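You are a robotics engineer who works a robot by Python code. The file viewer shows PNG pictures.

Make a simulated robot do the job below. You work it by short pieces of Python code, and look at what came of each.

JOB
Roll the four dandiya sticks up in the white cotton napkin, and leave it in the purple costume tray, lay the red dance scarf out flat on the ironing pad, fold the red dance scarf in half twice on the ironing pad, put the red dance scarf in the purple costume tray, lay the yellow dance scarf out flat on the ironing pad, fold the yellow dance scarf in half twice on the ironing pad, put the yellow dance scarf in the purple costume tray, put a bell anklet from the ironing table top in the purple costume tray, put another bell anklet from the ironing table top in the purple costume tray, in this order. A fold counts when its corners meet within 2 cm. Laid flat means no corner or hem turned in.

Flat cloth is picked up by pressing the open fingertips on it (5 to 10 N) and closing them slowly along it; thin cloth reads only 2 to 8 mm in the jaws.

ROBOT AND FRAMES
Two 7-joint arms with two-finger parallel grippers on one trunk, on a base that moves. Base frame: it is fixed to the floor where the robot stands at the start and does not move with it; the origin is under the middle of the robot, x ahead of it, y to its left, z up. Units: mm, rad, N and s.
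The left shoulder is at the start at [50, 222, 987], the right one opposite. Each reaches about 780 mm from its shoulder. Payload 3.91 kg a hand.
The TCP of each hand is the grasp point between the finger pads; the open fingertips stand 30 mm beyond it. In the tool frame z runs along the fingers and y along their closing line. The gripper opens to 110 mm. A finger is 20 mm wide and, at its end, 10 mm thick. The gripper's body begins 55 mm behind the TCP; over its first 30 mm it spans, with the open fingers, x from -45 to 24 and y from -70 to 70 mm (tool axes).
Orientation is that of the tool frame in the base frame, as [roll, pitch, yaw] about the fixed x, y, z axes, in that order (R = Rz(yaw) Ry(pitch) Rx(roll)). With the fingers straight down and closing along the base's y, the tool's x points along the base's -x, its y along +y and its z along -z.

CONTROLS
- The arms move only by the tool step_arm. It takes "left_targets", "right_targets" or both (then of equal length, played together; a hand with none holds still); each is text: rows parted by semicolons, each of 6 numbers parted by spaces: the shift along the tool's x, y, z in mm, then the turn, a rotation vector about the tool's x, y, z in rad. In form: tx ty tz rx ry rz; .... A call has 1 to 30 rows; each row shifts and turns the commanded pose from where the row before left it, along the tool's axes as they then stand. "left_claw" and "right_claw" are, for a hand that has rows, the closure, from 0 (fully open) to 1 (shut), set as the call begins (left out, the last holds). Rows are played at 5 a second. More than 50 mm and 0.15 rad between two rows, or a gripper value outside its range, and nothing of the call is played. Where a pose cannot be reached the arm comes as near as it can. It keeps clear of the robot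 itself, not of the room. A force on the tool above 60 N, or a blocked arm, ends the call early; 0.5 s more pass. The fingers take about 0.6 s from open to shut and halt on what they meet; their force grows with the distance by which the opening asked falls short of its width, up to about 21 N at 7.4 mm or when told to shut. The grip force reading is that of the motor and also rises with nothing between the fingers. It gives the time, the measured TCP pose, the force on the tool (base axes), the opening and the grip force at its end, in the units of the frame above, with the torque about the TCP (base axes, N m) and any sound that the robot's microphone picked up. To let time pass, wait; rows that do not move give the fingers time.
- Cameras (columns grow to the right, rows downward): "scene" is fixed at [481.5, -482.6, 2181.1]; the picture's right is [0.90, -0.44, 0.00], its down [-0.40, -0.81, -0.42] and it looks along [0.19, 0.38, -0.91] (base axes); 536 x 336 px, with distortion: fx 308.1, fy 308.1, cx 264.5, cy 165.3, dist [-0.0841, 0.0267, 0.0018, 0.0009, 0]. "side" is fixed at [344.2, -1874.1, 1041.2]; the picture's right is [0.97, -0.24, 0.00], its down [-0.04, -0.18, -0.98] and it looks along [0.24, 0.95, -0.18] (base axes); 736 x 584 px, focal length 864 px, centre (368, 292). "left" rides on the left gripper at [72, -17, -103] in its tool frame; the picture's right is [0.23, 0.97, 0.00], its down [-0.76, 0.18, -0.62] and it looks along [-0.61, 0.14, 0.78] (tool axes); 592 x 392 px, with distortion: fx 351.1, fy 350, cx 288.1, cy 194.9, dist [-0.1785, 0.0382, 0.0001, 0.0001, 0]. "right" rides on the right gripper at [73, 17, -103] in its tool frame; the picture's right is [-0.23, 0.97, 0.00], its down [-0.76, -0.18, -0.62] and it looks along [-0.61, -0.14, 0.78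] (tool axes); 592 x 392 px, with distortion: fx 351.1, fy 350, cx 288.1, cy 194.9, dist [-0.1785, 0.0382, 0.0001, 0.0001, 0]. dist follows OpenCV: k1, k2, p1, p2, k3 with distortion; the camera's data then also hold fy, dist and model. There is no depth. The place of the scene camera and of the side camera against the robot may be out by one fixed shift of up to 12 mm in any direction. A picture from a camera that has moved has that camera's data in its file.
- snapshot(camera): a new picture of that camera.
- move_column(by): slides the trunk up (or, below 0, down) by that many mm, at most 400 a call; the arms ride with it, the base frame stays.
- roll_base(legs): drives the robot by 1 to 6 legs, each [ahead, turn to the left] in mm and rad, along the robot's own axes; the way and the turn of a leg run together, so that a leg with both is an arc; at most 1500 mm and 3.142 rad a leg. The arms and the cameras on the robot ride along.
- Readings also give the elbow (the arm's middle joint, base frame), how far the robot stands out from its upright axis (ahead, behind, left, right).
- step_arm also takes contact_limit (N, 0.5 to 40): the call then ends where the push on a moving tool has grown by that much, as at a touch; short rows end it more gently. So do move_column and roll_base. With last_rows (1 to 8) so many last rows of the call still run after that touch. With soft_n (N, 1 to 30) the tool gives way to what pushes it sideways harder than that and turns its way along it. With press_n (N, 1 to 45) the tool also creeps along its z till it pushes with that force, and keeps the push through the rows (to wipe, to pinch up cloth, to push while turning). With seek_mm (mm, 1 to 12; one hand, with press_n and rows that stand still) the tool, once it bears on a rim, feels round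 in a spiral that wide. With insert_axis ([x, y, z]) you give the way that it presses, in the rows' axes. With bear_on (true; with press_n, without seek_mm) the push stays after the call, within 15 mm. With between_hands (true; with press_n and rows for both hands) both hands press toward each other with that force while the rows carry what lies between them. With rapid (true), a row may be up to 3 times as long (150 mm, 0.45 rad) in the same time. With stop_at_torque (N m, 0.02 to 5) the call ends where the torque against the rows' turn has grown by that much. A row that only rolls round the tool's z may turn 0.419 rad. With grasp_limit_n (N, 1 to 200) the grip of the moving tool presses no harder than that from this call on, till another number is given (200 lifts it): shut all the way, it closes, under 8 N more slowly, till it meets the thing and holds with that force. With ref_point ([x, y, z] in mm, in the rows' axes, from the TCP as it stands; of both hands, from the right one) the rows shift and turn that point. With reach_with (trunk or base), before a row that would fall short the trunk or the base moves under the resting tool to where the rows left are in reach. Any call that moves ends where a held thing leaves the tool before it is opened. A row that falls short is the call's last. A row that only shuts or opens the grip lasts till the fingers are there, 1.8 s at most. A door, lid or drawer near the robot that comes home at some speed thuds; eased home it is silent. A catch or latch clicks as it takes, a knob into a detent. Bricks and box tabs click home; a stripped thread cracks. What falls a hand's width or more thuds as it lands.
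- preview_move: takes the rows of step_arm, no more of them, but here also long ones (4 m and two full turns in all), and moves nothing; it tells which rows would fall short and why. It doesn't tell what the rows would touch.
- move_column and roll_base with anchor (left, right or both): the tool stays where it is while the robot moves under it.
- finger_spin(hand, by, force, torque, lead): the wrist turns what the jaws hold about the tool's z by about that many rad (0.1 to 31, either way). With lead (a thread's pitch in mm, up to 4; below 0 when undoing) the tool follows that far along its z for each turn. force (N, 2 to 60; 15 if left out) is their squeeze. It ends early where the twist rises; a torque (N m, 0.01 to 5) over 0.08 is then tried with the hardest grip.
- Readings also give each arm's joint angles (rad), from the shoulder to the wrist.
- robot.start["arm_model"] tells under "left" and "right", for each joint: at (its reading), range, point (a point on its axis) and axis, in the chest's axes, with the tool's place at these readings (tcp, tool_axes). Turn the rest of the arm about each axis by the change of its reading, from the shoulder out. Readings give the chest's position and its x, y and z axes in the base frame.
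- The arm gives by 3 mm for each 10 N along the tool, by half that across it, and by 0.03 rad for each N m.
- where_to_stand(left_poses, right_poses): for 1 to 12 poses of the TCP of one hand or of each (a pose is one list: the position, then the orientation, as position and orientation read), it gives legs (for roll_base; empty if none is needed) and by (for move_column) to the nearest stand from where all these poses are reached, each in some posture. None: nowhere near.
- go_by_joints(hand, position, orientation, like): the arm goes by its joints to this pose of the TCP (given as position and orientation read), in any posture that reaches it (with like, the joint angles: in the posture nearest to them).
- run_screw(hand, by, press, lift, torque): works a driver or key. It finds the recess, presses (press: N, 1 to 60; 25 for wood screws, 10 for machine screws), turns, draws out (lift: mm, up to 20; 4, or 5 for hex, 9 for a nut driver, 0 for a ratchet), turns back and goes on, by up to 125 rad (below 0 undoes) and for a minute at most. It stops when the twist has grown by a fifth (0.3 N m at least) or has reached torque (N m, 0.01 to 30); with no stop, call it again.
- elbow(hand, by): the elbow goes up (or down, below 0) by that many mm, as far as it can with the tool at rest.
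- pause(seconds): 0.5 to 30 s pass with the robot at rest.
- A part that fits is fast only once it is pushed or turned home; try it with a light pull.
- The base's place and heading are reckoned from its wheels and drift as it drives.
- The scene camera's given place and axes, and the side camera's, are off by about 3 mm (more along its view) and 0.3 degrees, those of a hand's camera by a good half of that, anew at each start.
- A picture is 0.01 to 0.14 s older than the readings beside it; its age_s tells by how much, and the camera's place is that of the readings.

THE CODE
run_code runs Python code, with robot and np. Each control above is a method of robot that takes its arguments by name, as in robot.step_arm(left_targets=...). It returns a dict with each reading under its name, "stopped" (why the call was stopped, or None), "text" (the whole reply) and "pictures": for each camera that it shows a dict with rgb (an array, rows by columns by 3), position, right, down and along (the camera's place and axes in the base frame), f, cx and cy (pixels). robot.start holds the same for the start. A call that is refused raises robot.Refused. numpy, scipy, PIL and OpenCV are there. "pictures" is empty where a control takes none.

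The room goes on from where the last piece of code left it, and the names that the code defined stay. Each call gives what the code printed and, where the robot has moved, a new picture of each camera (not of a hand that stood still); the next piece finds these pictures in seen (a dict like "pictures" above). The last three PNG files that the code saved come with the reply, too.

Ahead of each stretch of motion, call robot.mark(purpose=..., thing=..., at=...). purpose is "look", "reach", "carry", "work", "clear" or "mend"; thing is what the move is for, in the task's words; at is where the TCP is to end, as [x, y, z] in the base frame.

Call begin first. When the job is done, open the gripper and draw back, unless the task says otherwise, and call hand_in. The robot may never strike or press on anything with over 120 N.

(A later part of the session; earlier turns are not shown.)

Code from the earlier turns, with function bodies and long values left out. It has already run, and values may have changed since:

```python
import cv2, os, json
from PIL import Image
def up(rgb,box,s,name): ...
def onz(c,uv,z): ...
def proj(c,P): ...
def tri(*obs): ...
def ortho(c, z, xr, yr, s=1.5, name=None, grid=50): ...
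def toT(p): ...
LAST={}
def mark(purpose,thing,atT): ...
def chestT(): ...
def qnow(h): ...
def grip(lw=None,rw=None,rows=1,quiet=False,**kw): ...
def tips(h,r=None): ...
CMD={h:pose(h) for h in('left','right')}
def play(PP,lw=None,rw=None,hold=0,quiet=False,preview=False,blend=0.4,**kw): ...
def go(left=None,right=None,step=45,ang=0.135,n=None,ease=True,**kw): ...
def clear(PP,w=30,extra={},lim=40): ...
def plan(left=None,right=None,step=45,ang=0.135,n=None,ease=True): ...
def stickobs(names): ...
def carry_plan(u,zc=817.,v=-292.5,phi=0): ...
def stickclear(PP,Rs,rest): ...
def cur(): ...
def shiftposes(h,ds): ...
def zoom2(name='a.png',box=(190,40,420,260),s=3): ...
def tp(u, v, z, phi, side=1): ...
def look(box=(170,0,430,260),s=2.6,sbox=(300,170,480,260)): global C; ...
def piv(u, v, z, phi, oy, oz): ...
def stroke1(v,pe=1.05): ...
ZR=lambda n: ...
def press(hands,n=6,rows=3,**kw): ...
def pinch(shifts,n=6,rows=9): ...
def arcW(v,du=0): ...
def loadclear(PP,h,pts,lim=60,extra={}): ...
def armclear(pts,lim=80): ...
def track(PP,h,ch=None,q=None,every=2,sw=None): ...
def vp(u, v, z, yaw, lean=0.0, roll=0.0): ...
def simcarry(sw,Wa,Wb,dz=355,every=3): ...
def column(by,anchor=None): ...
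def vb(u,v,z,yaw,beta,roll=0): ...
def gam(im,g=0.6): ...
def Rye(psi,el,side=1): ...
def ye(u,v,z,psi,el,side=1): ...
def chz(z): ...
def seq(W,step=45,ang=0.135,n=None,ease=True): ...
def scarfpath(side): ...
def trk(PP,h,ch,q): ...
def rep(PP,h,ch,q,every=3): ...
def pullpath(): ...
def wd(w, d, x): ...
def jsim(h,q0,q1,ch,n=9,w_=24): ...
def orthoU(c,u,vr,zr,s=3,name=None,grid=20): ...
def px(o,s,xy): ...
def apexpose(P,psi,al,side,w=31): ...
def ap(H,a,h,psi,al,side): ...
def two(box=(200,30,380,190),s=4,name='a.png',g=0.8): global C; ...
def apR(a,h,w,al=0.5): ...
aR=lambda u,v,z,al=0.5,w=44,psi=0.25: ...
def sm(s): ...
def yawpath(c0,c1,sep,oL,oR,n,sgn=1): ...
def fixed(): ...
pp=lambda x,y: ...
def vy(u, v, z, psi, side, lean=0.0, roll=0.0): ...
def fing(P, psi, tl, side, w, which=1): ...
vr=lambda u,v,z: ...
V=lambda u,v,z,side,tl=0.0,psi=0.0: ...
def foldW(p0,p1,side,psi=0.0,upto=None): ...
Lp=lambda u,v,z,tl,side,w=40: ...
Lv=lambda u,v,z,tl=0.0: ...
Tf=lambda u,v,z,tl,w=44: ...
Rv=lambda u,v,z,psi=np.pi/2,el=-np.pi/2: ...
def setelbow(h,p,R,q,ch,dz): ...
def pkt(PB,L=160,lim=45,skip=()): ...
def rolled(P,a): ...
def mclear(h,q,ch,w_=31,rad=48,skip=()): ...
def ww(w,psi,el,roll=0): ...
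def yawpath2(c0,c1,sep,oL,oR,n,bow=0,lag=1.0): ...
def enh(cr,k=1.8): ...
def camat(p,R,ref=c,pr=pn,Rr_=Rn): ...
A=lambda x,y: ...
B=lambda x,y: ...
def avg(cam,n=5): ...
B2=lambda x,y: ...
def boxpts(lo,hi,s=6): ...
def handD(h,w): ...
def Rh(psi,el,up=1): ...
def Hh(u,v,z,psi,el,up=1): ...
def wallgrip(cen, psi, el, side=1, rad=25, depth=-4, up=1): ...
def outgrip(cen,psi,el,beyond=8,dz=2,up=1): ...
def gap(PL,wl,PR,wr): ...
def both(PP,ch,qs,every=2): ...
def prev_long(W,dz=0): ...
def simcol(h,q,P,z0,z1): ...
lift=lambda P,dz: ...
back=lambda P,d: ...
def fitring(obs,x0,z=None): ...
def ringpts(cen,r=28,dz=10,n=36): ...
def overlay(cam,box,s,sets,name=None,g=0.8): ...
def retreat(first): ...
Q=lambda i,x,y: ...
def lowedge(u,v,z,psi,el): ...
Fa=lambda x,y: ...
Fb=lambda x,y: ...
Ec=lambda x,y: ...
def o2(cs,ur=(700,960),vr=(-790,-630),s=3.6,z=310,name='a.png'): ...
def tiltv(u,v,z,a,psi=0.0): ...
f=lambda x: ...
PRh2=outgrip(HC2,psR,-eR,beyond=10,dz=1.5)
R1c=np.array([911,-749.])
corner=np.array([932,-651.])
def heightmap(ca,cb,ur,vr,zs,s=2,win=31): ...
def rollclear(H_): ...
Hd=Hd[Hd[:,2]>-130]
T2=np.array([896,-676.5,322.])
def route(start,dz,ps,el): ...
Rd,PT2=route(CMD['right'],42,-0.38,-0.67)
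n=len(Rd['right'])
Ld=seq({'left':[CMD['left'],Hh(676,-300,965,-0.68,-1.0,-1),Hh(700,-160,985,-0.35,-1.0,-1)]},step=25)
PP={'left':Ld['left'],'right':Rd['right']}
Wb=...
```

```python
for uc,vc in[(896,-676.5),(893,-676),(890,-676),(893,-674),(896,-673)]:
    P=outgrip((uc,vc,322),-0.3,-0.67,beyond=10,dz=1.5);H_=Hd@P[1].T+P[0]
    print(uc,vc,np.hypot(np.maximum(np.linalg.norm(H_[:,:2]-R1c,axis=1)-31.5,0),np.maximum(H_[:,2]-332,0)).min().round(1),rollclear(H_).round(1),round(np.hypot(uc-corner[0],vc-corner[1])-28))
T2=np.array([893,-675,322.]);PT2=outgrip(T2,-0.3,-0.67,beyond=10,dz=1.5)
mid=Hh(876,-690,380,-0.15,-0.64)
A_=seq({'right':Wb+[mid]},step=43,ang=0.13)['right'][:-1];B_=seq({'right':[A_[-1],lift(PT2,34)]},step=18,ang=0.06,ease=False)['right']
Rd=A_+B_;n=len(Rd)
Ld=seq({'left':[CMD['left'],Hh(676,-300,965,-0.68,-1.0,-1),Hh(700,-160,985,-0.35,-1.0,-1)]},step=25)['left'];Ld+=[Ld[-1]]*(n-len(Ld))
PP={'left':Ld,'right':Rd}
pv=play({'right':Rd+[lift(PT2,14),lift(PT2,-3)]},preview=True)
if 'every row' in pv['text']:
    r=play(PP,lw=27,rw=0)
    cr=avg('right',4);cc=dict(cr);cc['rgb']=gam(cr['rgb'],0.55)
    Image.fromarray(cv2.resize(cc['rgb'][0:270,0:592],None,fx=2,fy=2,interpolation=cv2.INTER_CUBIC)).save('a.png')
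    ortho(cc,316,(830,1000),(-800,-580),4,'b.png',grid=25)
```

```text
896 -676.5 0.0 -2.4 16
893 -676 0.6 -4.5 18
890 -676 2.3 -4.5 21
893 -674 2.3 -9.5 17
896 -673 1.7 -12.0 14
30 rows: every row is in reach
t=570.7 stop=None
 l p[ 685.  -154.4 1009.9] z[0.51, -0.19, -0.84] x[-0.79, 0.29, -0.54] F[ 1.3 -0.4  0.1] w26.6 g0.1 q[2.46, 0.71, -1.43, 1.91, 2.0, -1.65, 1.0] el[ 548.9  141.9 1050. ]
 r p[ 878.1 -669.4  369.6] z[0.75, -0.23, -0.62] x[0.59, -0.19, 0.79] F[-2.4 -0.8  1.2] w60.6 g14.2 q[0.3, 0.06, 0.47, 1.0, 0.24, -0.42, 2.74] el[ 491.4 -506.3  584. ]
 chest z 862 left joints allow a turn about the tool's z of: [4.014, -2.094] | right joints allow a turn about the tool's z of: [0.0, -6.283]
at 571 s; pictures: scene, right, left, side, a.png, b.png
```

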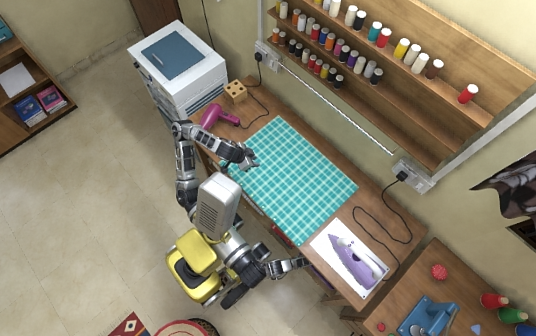

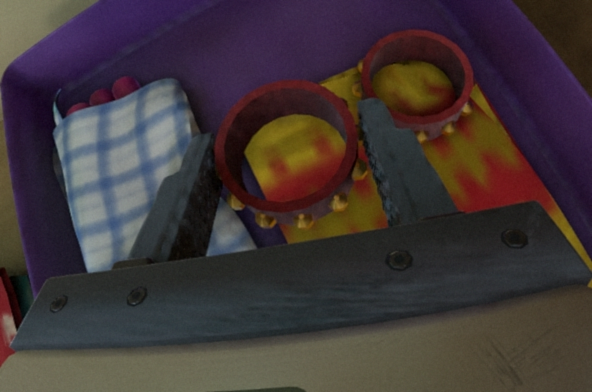

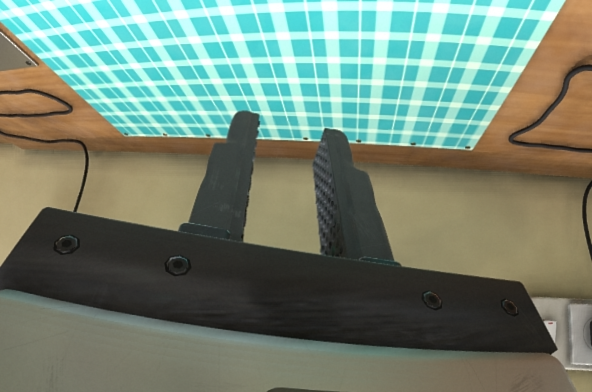

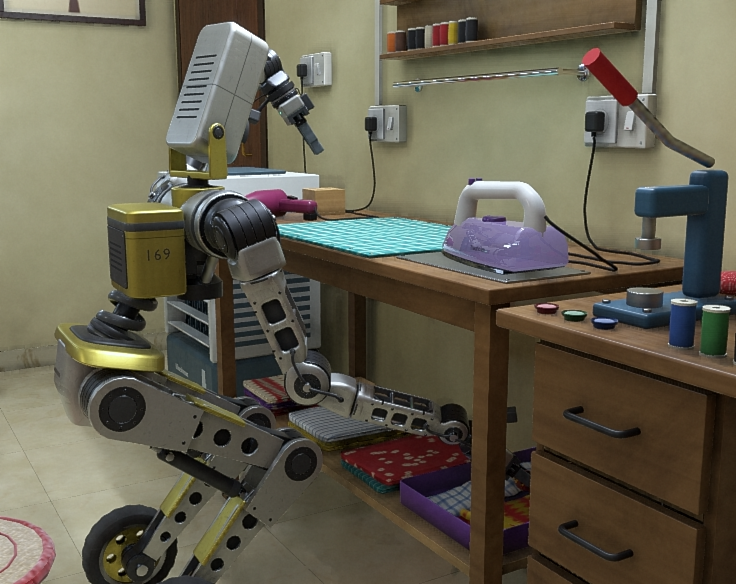

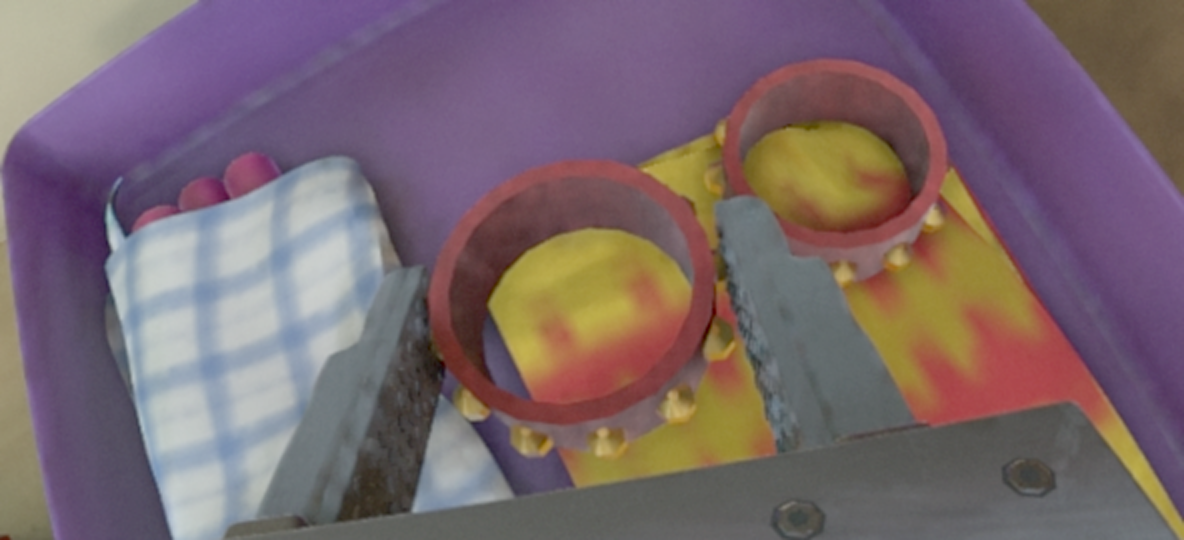

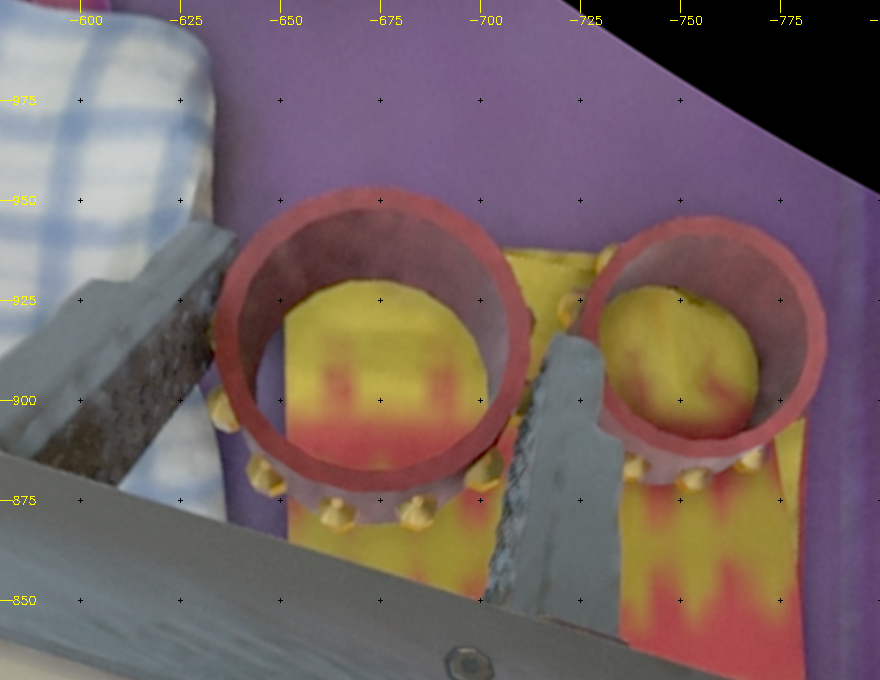

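```python
T2=np.array([892,-675.5,321.5]);PT2=outgrip(T2,-0.3,-0.665,beyond=10,dz=1.5)
mark('carry','bell anklet',PT2[0])
F0=toT(LAST['right_force'])
r=go(right=[lift(PT2,12)],n=2,rw=0,quiet=True)
r=go(right=[PT2],n=3,rw=0,contact_limit=5)
print([t.round(1) for t in tips('right')],toT(r['right_force'])-F0)
cr=avg('right',3);Image.fromarray(cv2.resize(gam(cr['rgb'],0.55)[0:270],None,fx=2,fy=2,interpolation=cv2.INTER_CUBIC)).save('a.png')
```

```text
t=573.3 stop=None
 l p[ 685.  -154.4 1009.8] z[0.51, -0.19, -0.84] x[-0.79, 0.29, -0.54] F[ 1.4 -0.5  0. ] w26.6 g0.1 q[2.46, 0.71, -1.43, 1.91, 2.0, -1.65, 1.0] el[ 548.9  141.9 1050. ]
 r p[ 876.7 -669.8  335.2] z[0.75, -0.24, -0.62] x[0.59, -0.19, 0.79] F[-2.3 -0.9  2.5] w60.6 g14.1 q[0.36, 0.09, 0.47, 0.78, 0.36, -0.26, 2.61] el[ 505.3 -515.8  591. ]
 chest z 862 right joints allow a turn about the tool's z of: [2.269, -6.283]
[array([ 902.5, -646.2,  308.9]), array([ 884.1, -703.9,  308.8]), array([ 914.2, -649.9,  324.6]), array([ 895.9, -707.7,  324.5])] [ 0.1 -0.   1.3]
at 573 s; pictures: scene, right, side, a.png
```

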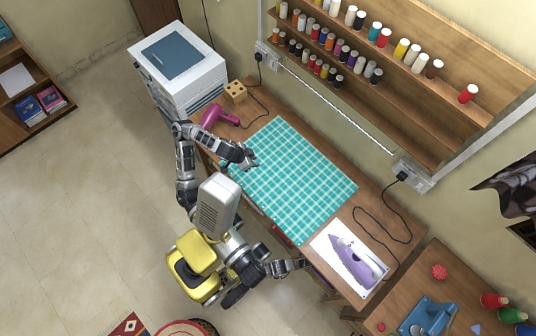

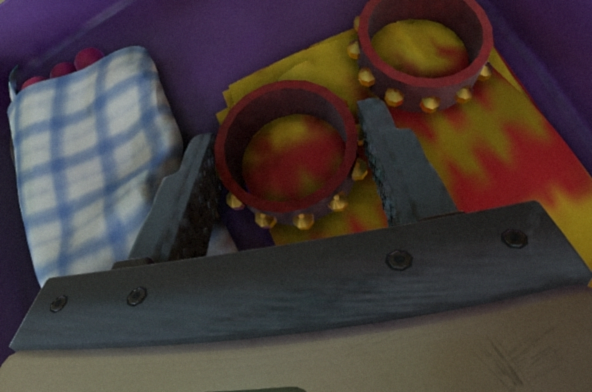

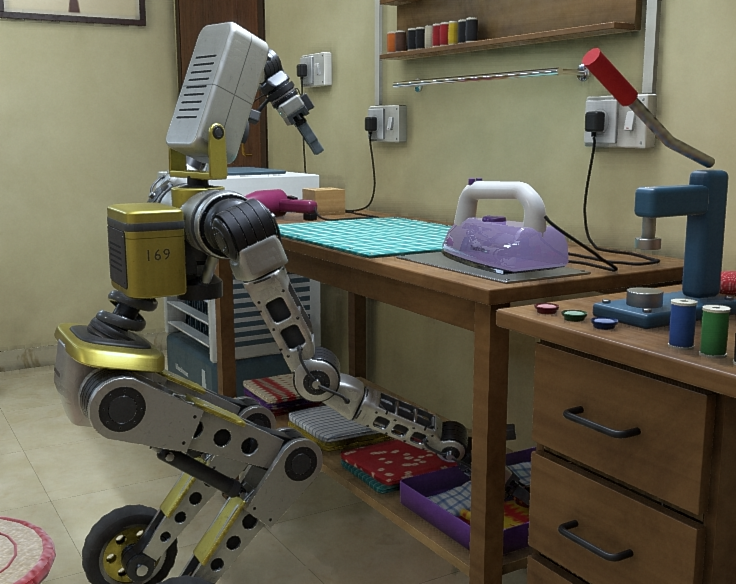

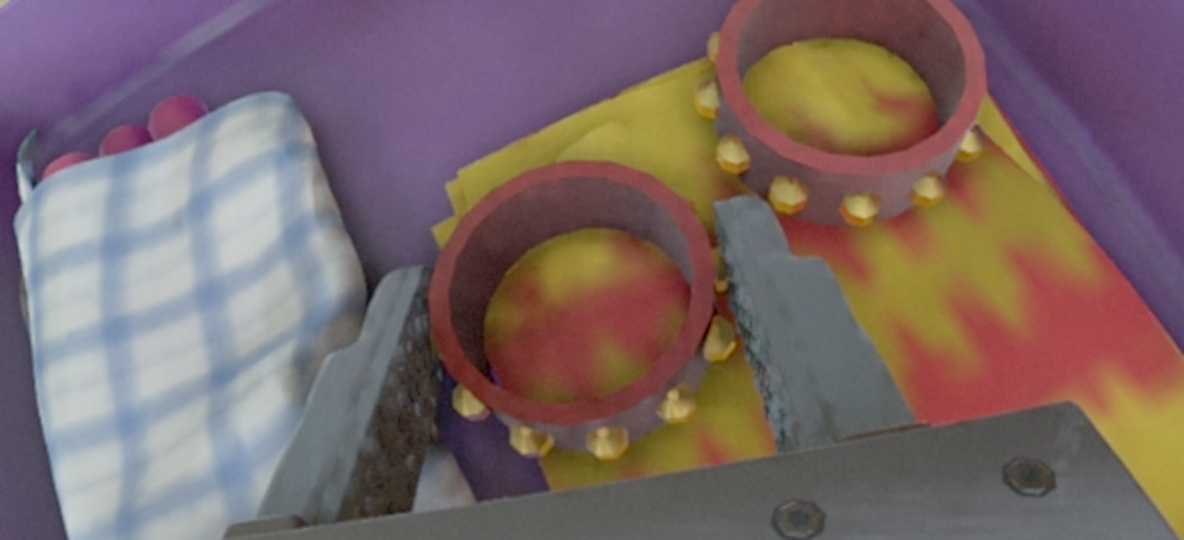

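```python
PRc=CMD['right']
Pv=Hh(872,-690,385,-0.12,-0.62)
mark('clear','bell anklet',Pv[0])
first=[lift(PRc,d) for d in(5,13,24,36)]
PP={'right':first+seq({'right':[first[-1],Pv]},step=20,ang=0.07)['right']}
pv=play(PP,preview=True)
r=grip(rw=68,quiet=True)
r=play(PP,rw=68)
cJ0=avg('right',5);cc=dict(cJ0);cc['rgb']=gam(cJ0['rgb'],0.55)
Image.fromarray(cv2.resize(cc['rgb'][0:270,0:592],None,fx=2,fy=2,interpolation=cv2.INTER_CUBIC)).save('a.png')
ortho(cc,308,(830,1000),(-800,-580),4,'b.png',grid=25)
```

```text
8 rows: every row is in reach
t=577.2 stop=None
 l p[ 685.  -154.5 1009.8] z[0.51, -0.19, -0.84] x[-0.79, 0.29, -0.54] F[ 1.3 -0.3  0.2] w26.6 g0.0 q[2.46, 0.71, -1.43, 1.91, 2.0, -1.65, 1.0] el[ 548.9  141.9 1050. ]
 r p[ 847.6 -687.4  402.3] z[0.81, -0.1, -0.58] x[0.58, -0.07, 0.81] F[-1.8  0.5  1.1] w67.6 g0.0 q[0.12, 0.22, 0.34, 1.22, 0.65, -0.54, 2.55] el[ 438.5 -551.2  577. ]
 chest z 862 right joints allow a turn about the tool's z of: [0.524, -6.283]
at 577 s; pictures: scene, right, side, a.png, b.png
```

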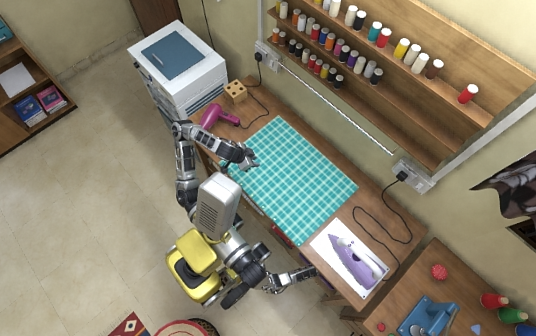

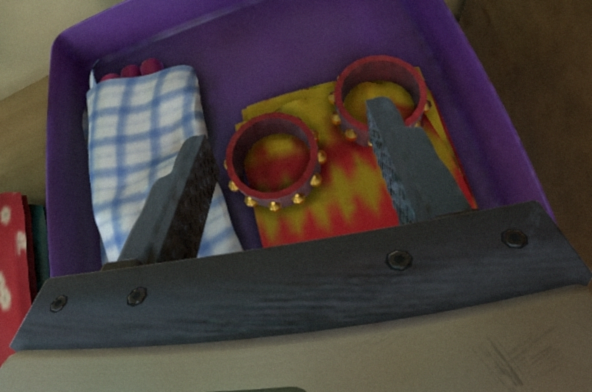

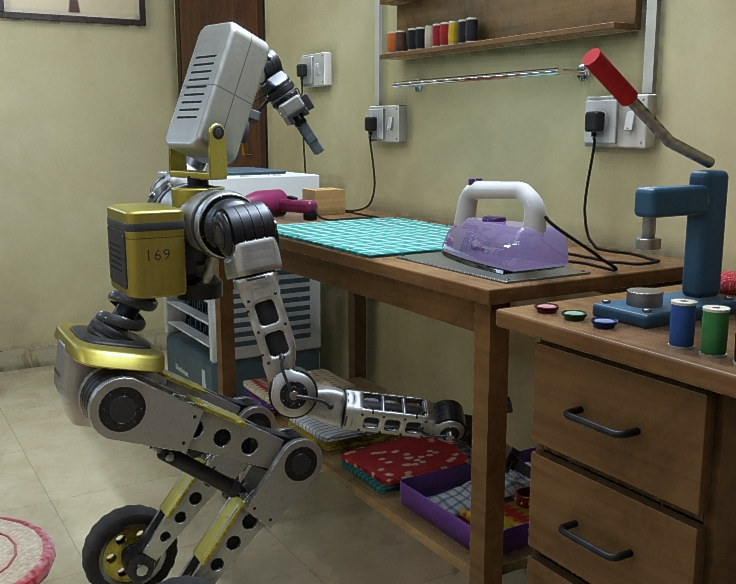

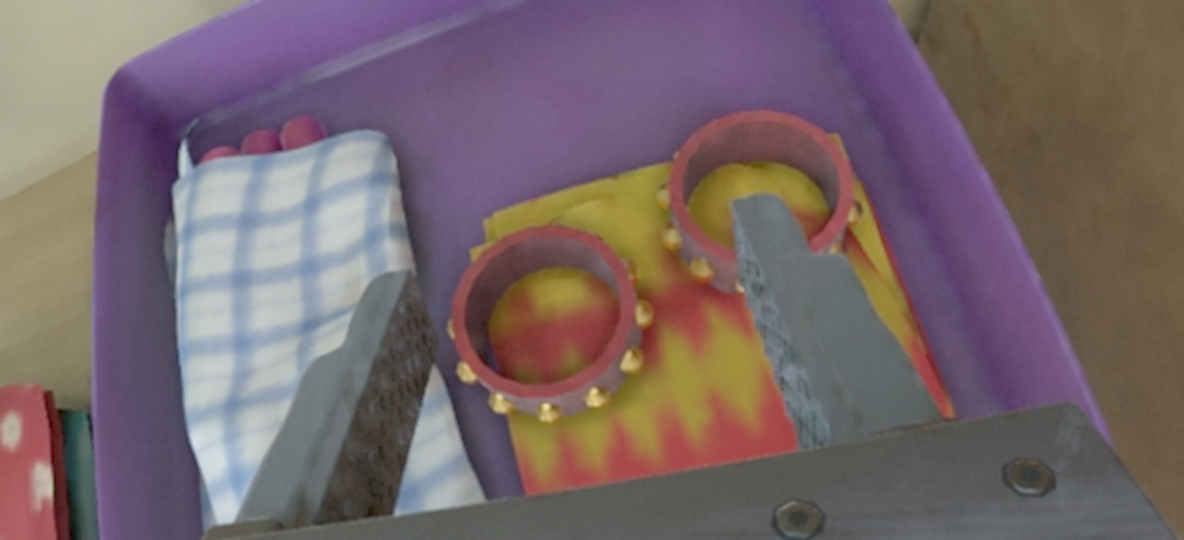

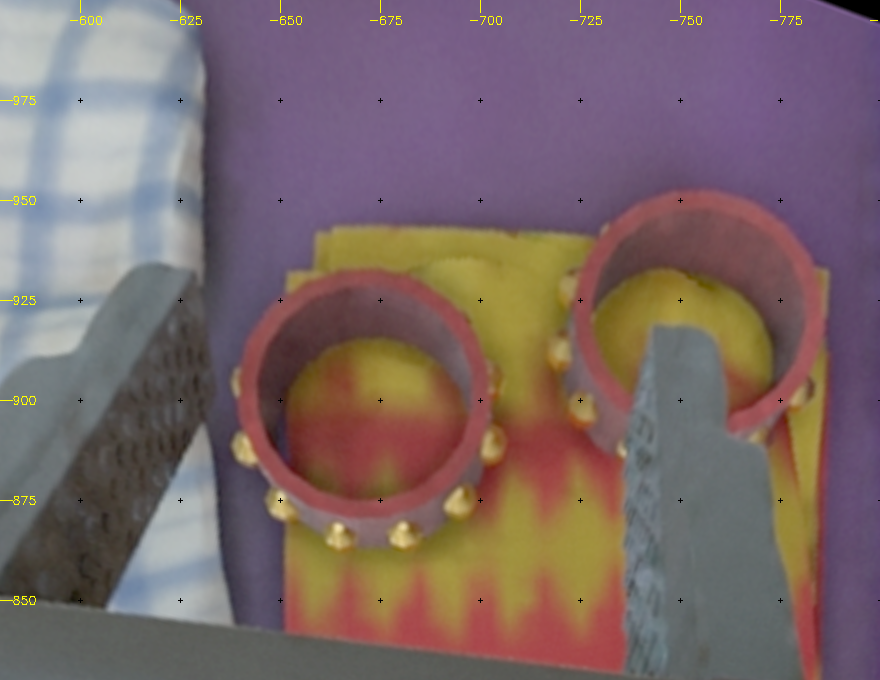

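```python
ims=[];offs=[]
for cam in(cr,cJ0):
    x,y=proj(cam,np.array([[937,-657,308.]]))[0].astype(int);x0,y0=x-25,max(0,y-25)
    ims.append(cv2.resize(enh(gam(cam['rgb'],0.55)[y0:y0+50,x0:x0+50],1.5),None,fx=10,fy=10,interpolation=cv2.INTER_CUBIC));offs.append((x0,y0))
Image.fromarray(np.hstack(ims)).save('a.png');print(cr['position'],cJ0['position'])
```

```text
[ 836.4 -674.8  456.4] [ 804.  -698.6  521.9]
at 577 s; pictures: a.png
```

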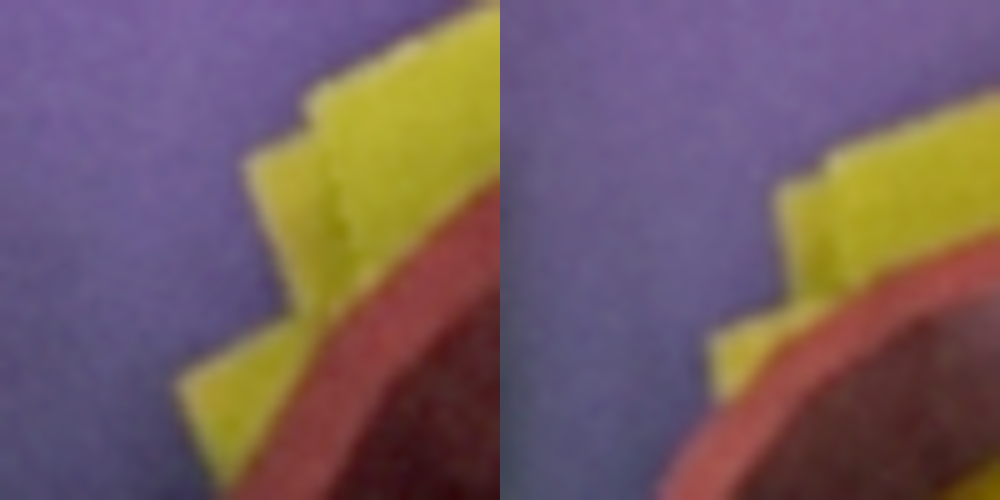

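```python
for z in(307,309,311):
    t=onz(cJ0,Q(1,704,338),z);print(z,t.round(1),[np.linalg.norm(t-onz(cJ0,Q(1,*p),zz)).round(1) for p,zz in[((773,187),304),((825,158),305.5)]])
print(tri((cr,Q(0,172,380)),(cJ0,Q(1,704,338))))
Pm=Hh(725,-675,490,0.05,-0.68);Pe=Hh(565,-698,575,0.25,-0.55)
mark('clear','purple costume tray',Pe[0])
P1_=plan(right=[Pm],step=40);P2_=seq({'right':[Pm,Pe]},step=40)
q=rep({'right':P1_['right']+P2_['right']},'right',chestT(),qnow('right'),3);clear({'right':P1_['right']+P2_['right']},95,lim=50)
pv=play({'right':P1_['right']+P2_['right']},preview=True)
if 'every row' in pv['text']:
    P1_['left']=[CMD['left']]*len(P1_['right'])
    r=play(P1_,lw=95,rw=95,quiet=True)
    cK0=avg('right',5)
    r=go(right=[Pe],step=40,rw=95)
    cK1=avg('right',5)
    Image.fromarray(np.vstack([gam(cK0['rgb'],0.55),gam(cK1['rgb'],0.55)])).save('a.png')
    sd=avg('side',4);up(gam(sd['rgb'],0.6),(380,420,560,570),5,'b.png')
```

```text
307 [ 932.8 -651.2  307. ] [np.float64(14.2), np.float64(16.6)]
309 [ 931.6 -651.6  309. ] [np.float64(15.6), np.float64(17.5)]
311 [ 930.4 -652.1  311. ] [np.float64(17.1), np.float64(18.6)]
(array([ 934.6, -650.3,  304.7]), [0.5, 0.5])
r 0 [ 853. -688.  398.] [0.05, 0.23, 0.36, 1.35, 0.65, -0.61, 2.57] e0 el [ 417. -552.  575.] wr [ 676. -670.  528.] {}
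r 3 [ 766. -679.  461.] [-0.27, 0.28, 0.46, 1.82, 0.76, -0.85, 2.63] e0 el [ 327. -566.  583.] wr [ 593. -679.  596.] {}
r 6 [ 704. -678.  501.] [-0.49, 0.31, 0.59, 2.03, 0.96, -0.93, 2.58] e0 el [ 268. -578.  607.] wr [ 532. -691.  636.] {}
r 9 [ 610. -692.  551.] [-0.82, 0.29, 0.89, 2.14, 1.5, -0.96, 2.22] e0 el [ 186. -572.  662.] wr [ 430. -727.  673.] {}
r 11 [ 565. -698.  575.] [-0.92, 0.23, 1.04, 2.14, 1.74, -1.06, 2.03] e0 el [ 163. -558.  682.] wr [ 383. -744.  690.] {}
right 12 rows, near: {'tray': (43, 0), 'apron': (41, 7)}
12 rows: every row is in reach
t=580.4 stop=None
 l p[ 685.  -154.5 1009.8] z[0.51, -0.19, -0.84] x[-0.79, 0.29, -0.54] F[ 1.4 -0.8 -0.1] w95.0 g0.0 q[2.46, 0.71, -1.43, 1.91, 2.0, -1.65, 1.0] el[ 548.9  141.9 1050. ]
 r p[ 540.  -705.3  590.9] z[0.83, 0.21, -0.52] x[0.5, 0.13, 0.85] F[-1.6  0.1  1.5] w94.6 g0.1 q[-0.88, 0.21, 1.06, 2.13, 1.71, -1.11, 2.04] el[ 170.2 -552.1  671. ]
 chest z 862 right joints allow a turn about the tool's z of: [1.047, -5.061]
at 580 s; pictures: scene, right, left, side, a.png, b.png
```

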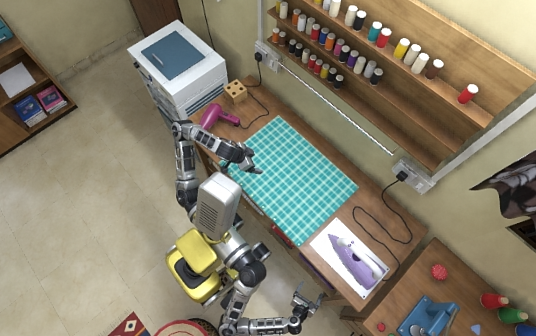

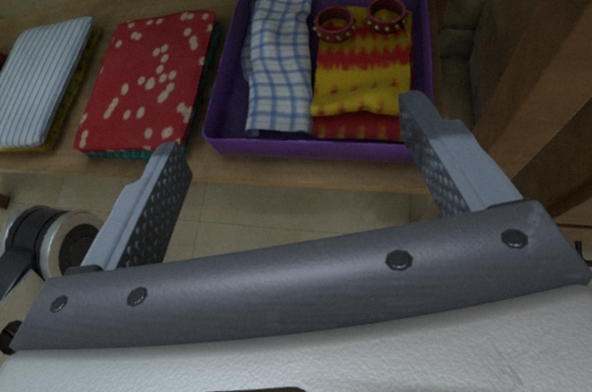

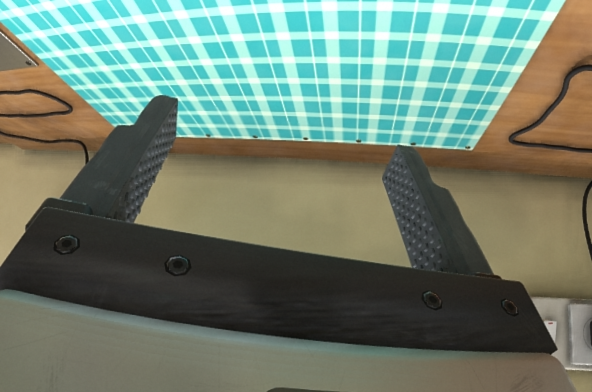

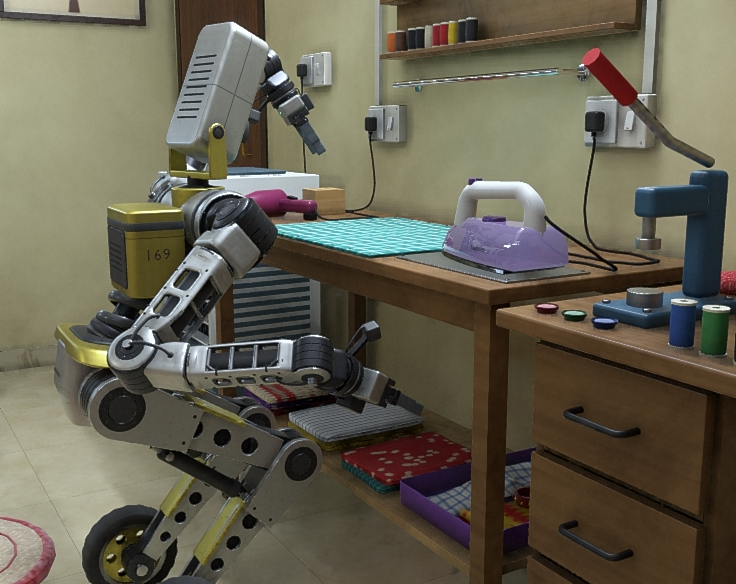

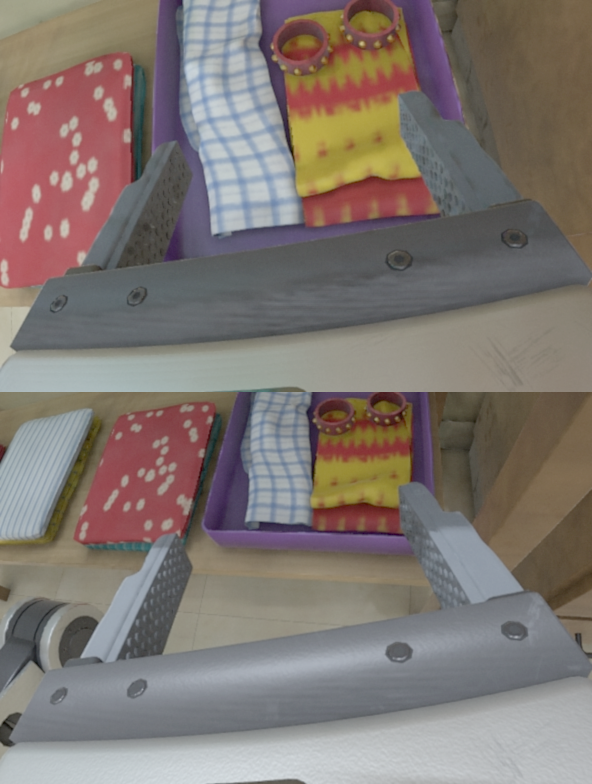

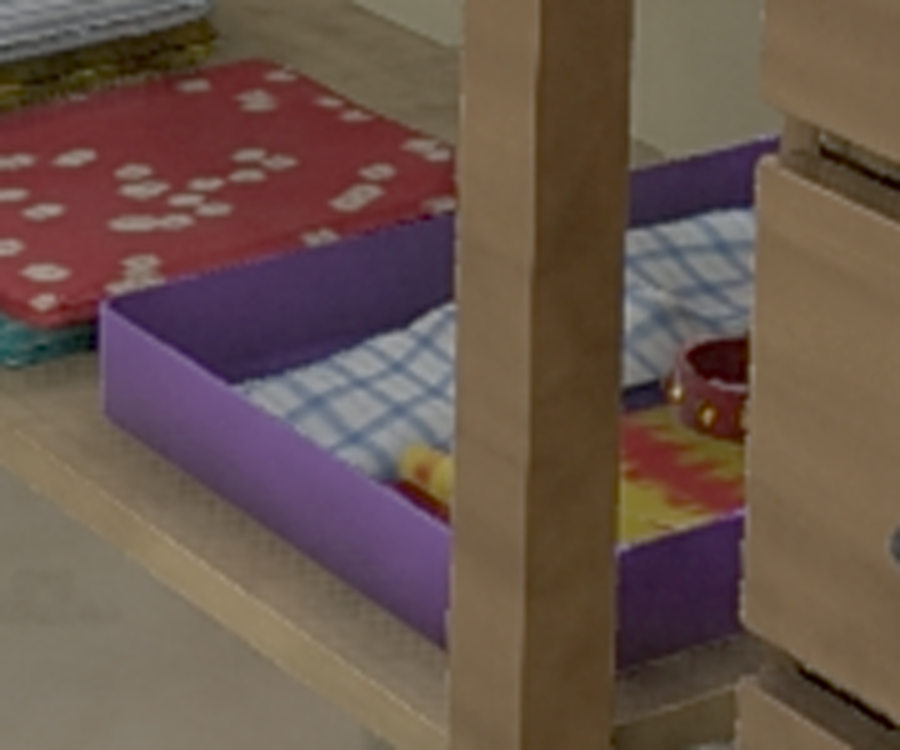

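```python
s_side=robot.start['pictures']['side']['rgb'];s_scene=robot.start['pictures']['scene']['rgb']
sc=avg('scene',4)
f=lambda im,b,s:cv2.resize(gam(im,0.7)[b[1]:b[3],b[0]:b[2]],None,fx=s,fy=s,interpolation=cv2.INTER_CUBIC)
Image.fromarray(np.vstack([f(s_side,(220,400,560,570),3),f(sd['rgb'],(220,400,560,570),3)])).save('a.png')
Image.fromarray(np.vstack([f(s_side,(210,150,736,340),2),f(sd['rgb'],(210,150,736,340),2)])).save('b.png')
Image.fromarray(np.hstack([f(s_scene,(170,60,440,330),2.5),f(sc['rgb'],(170,60,440,330),2.5)])).save('c.png')
```

```text
at 580 s; pictures: a.png, b.png, c.png
```

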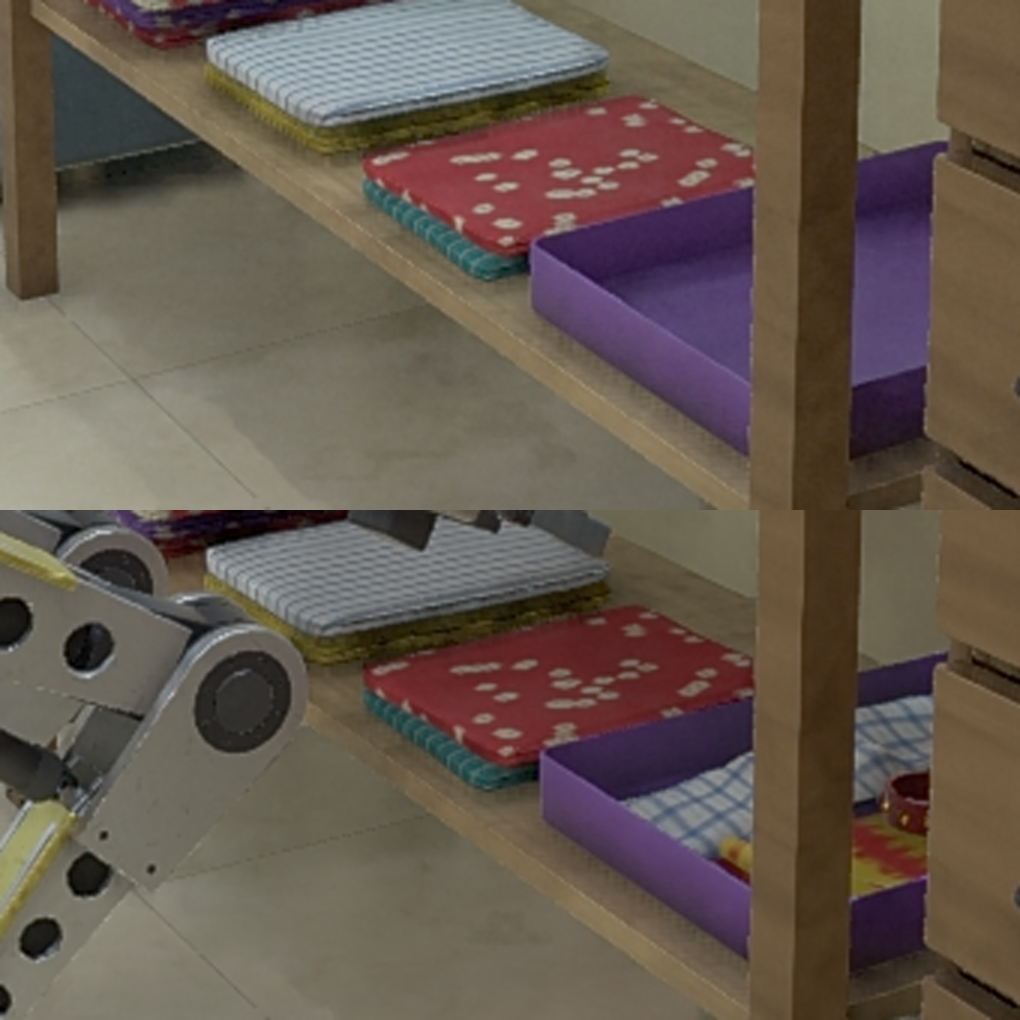

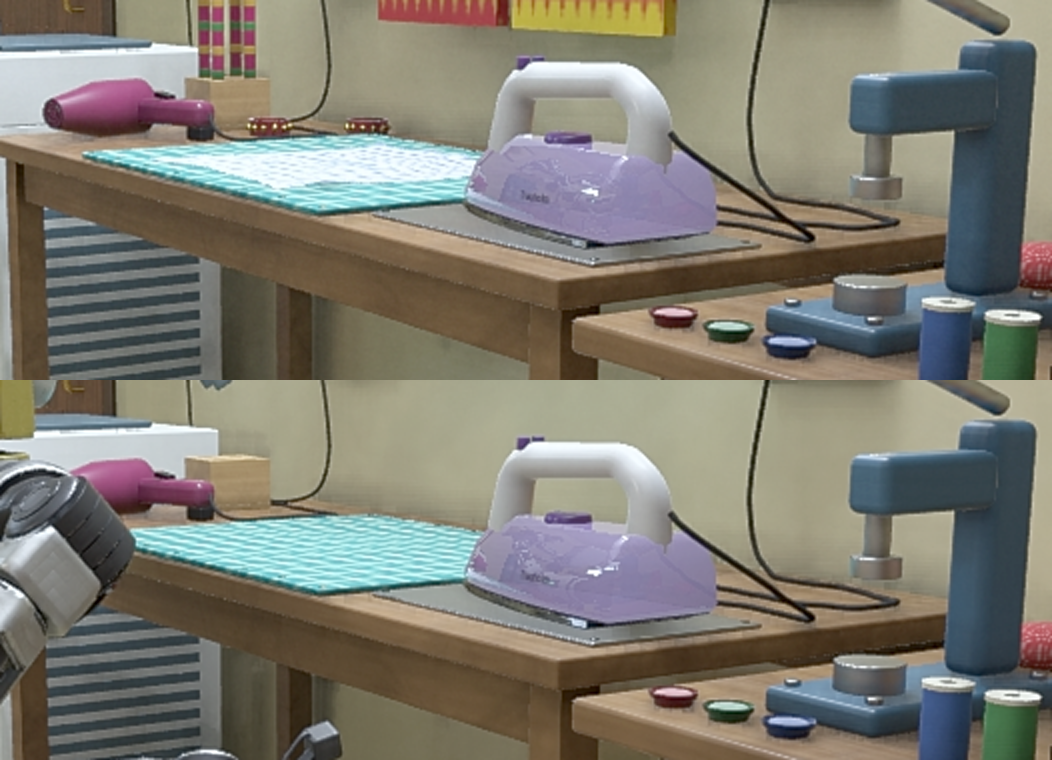

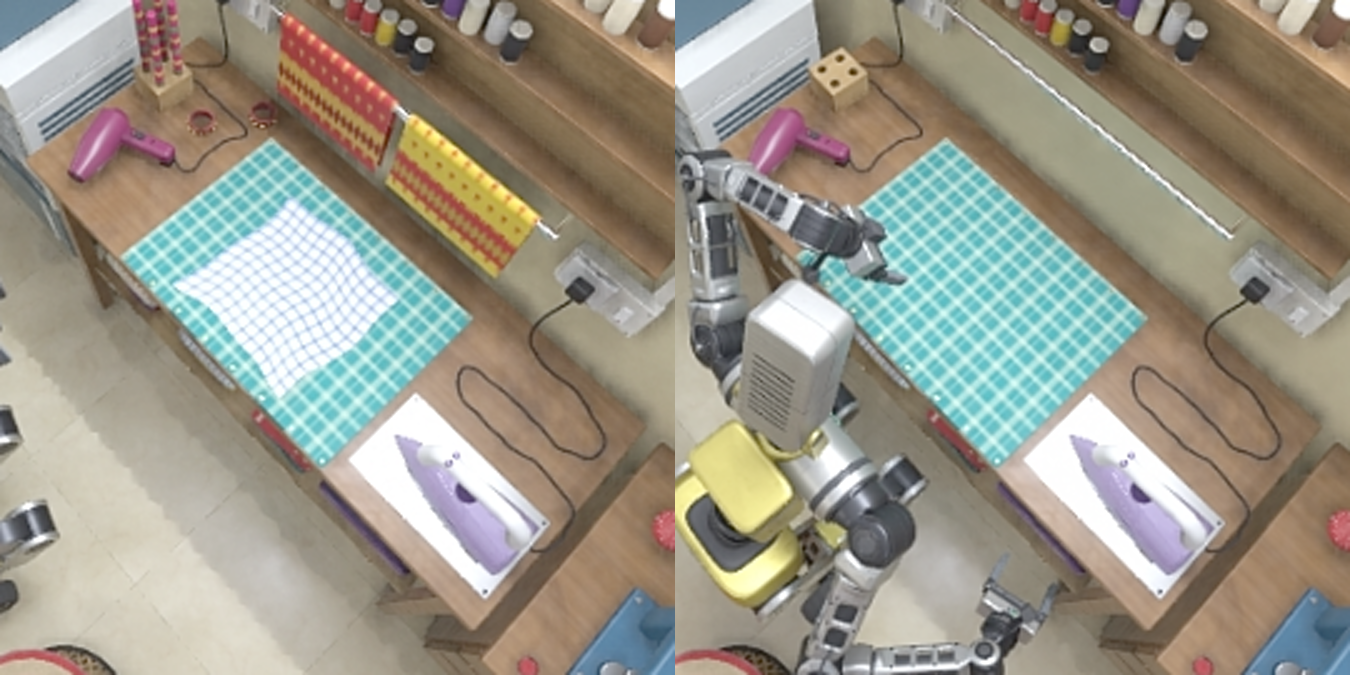

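Request:
hand_in()

```text
Handed in.
```

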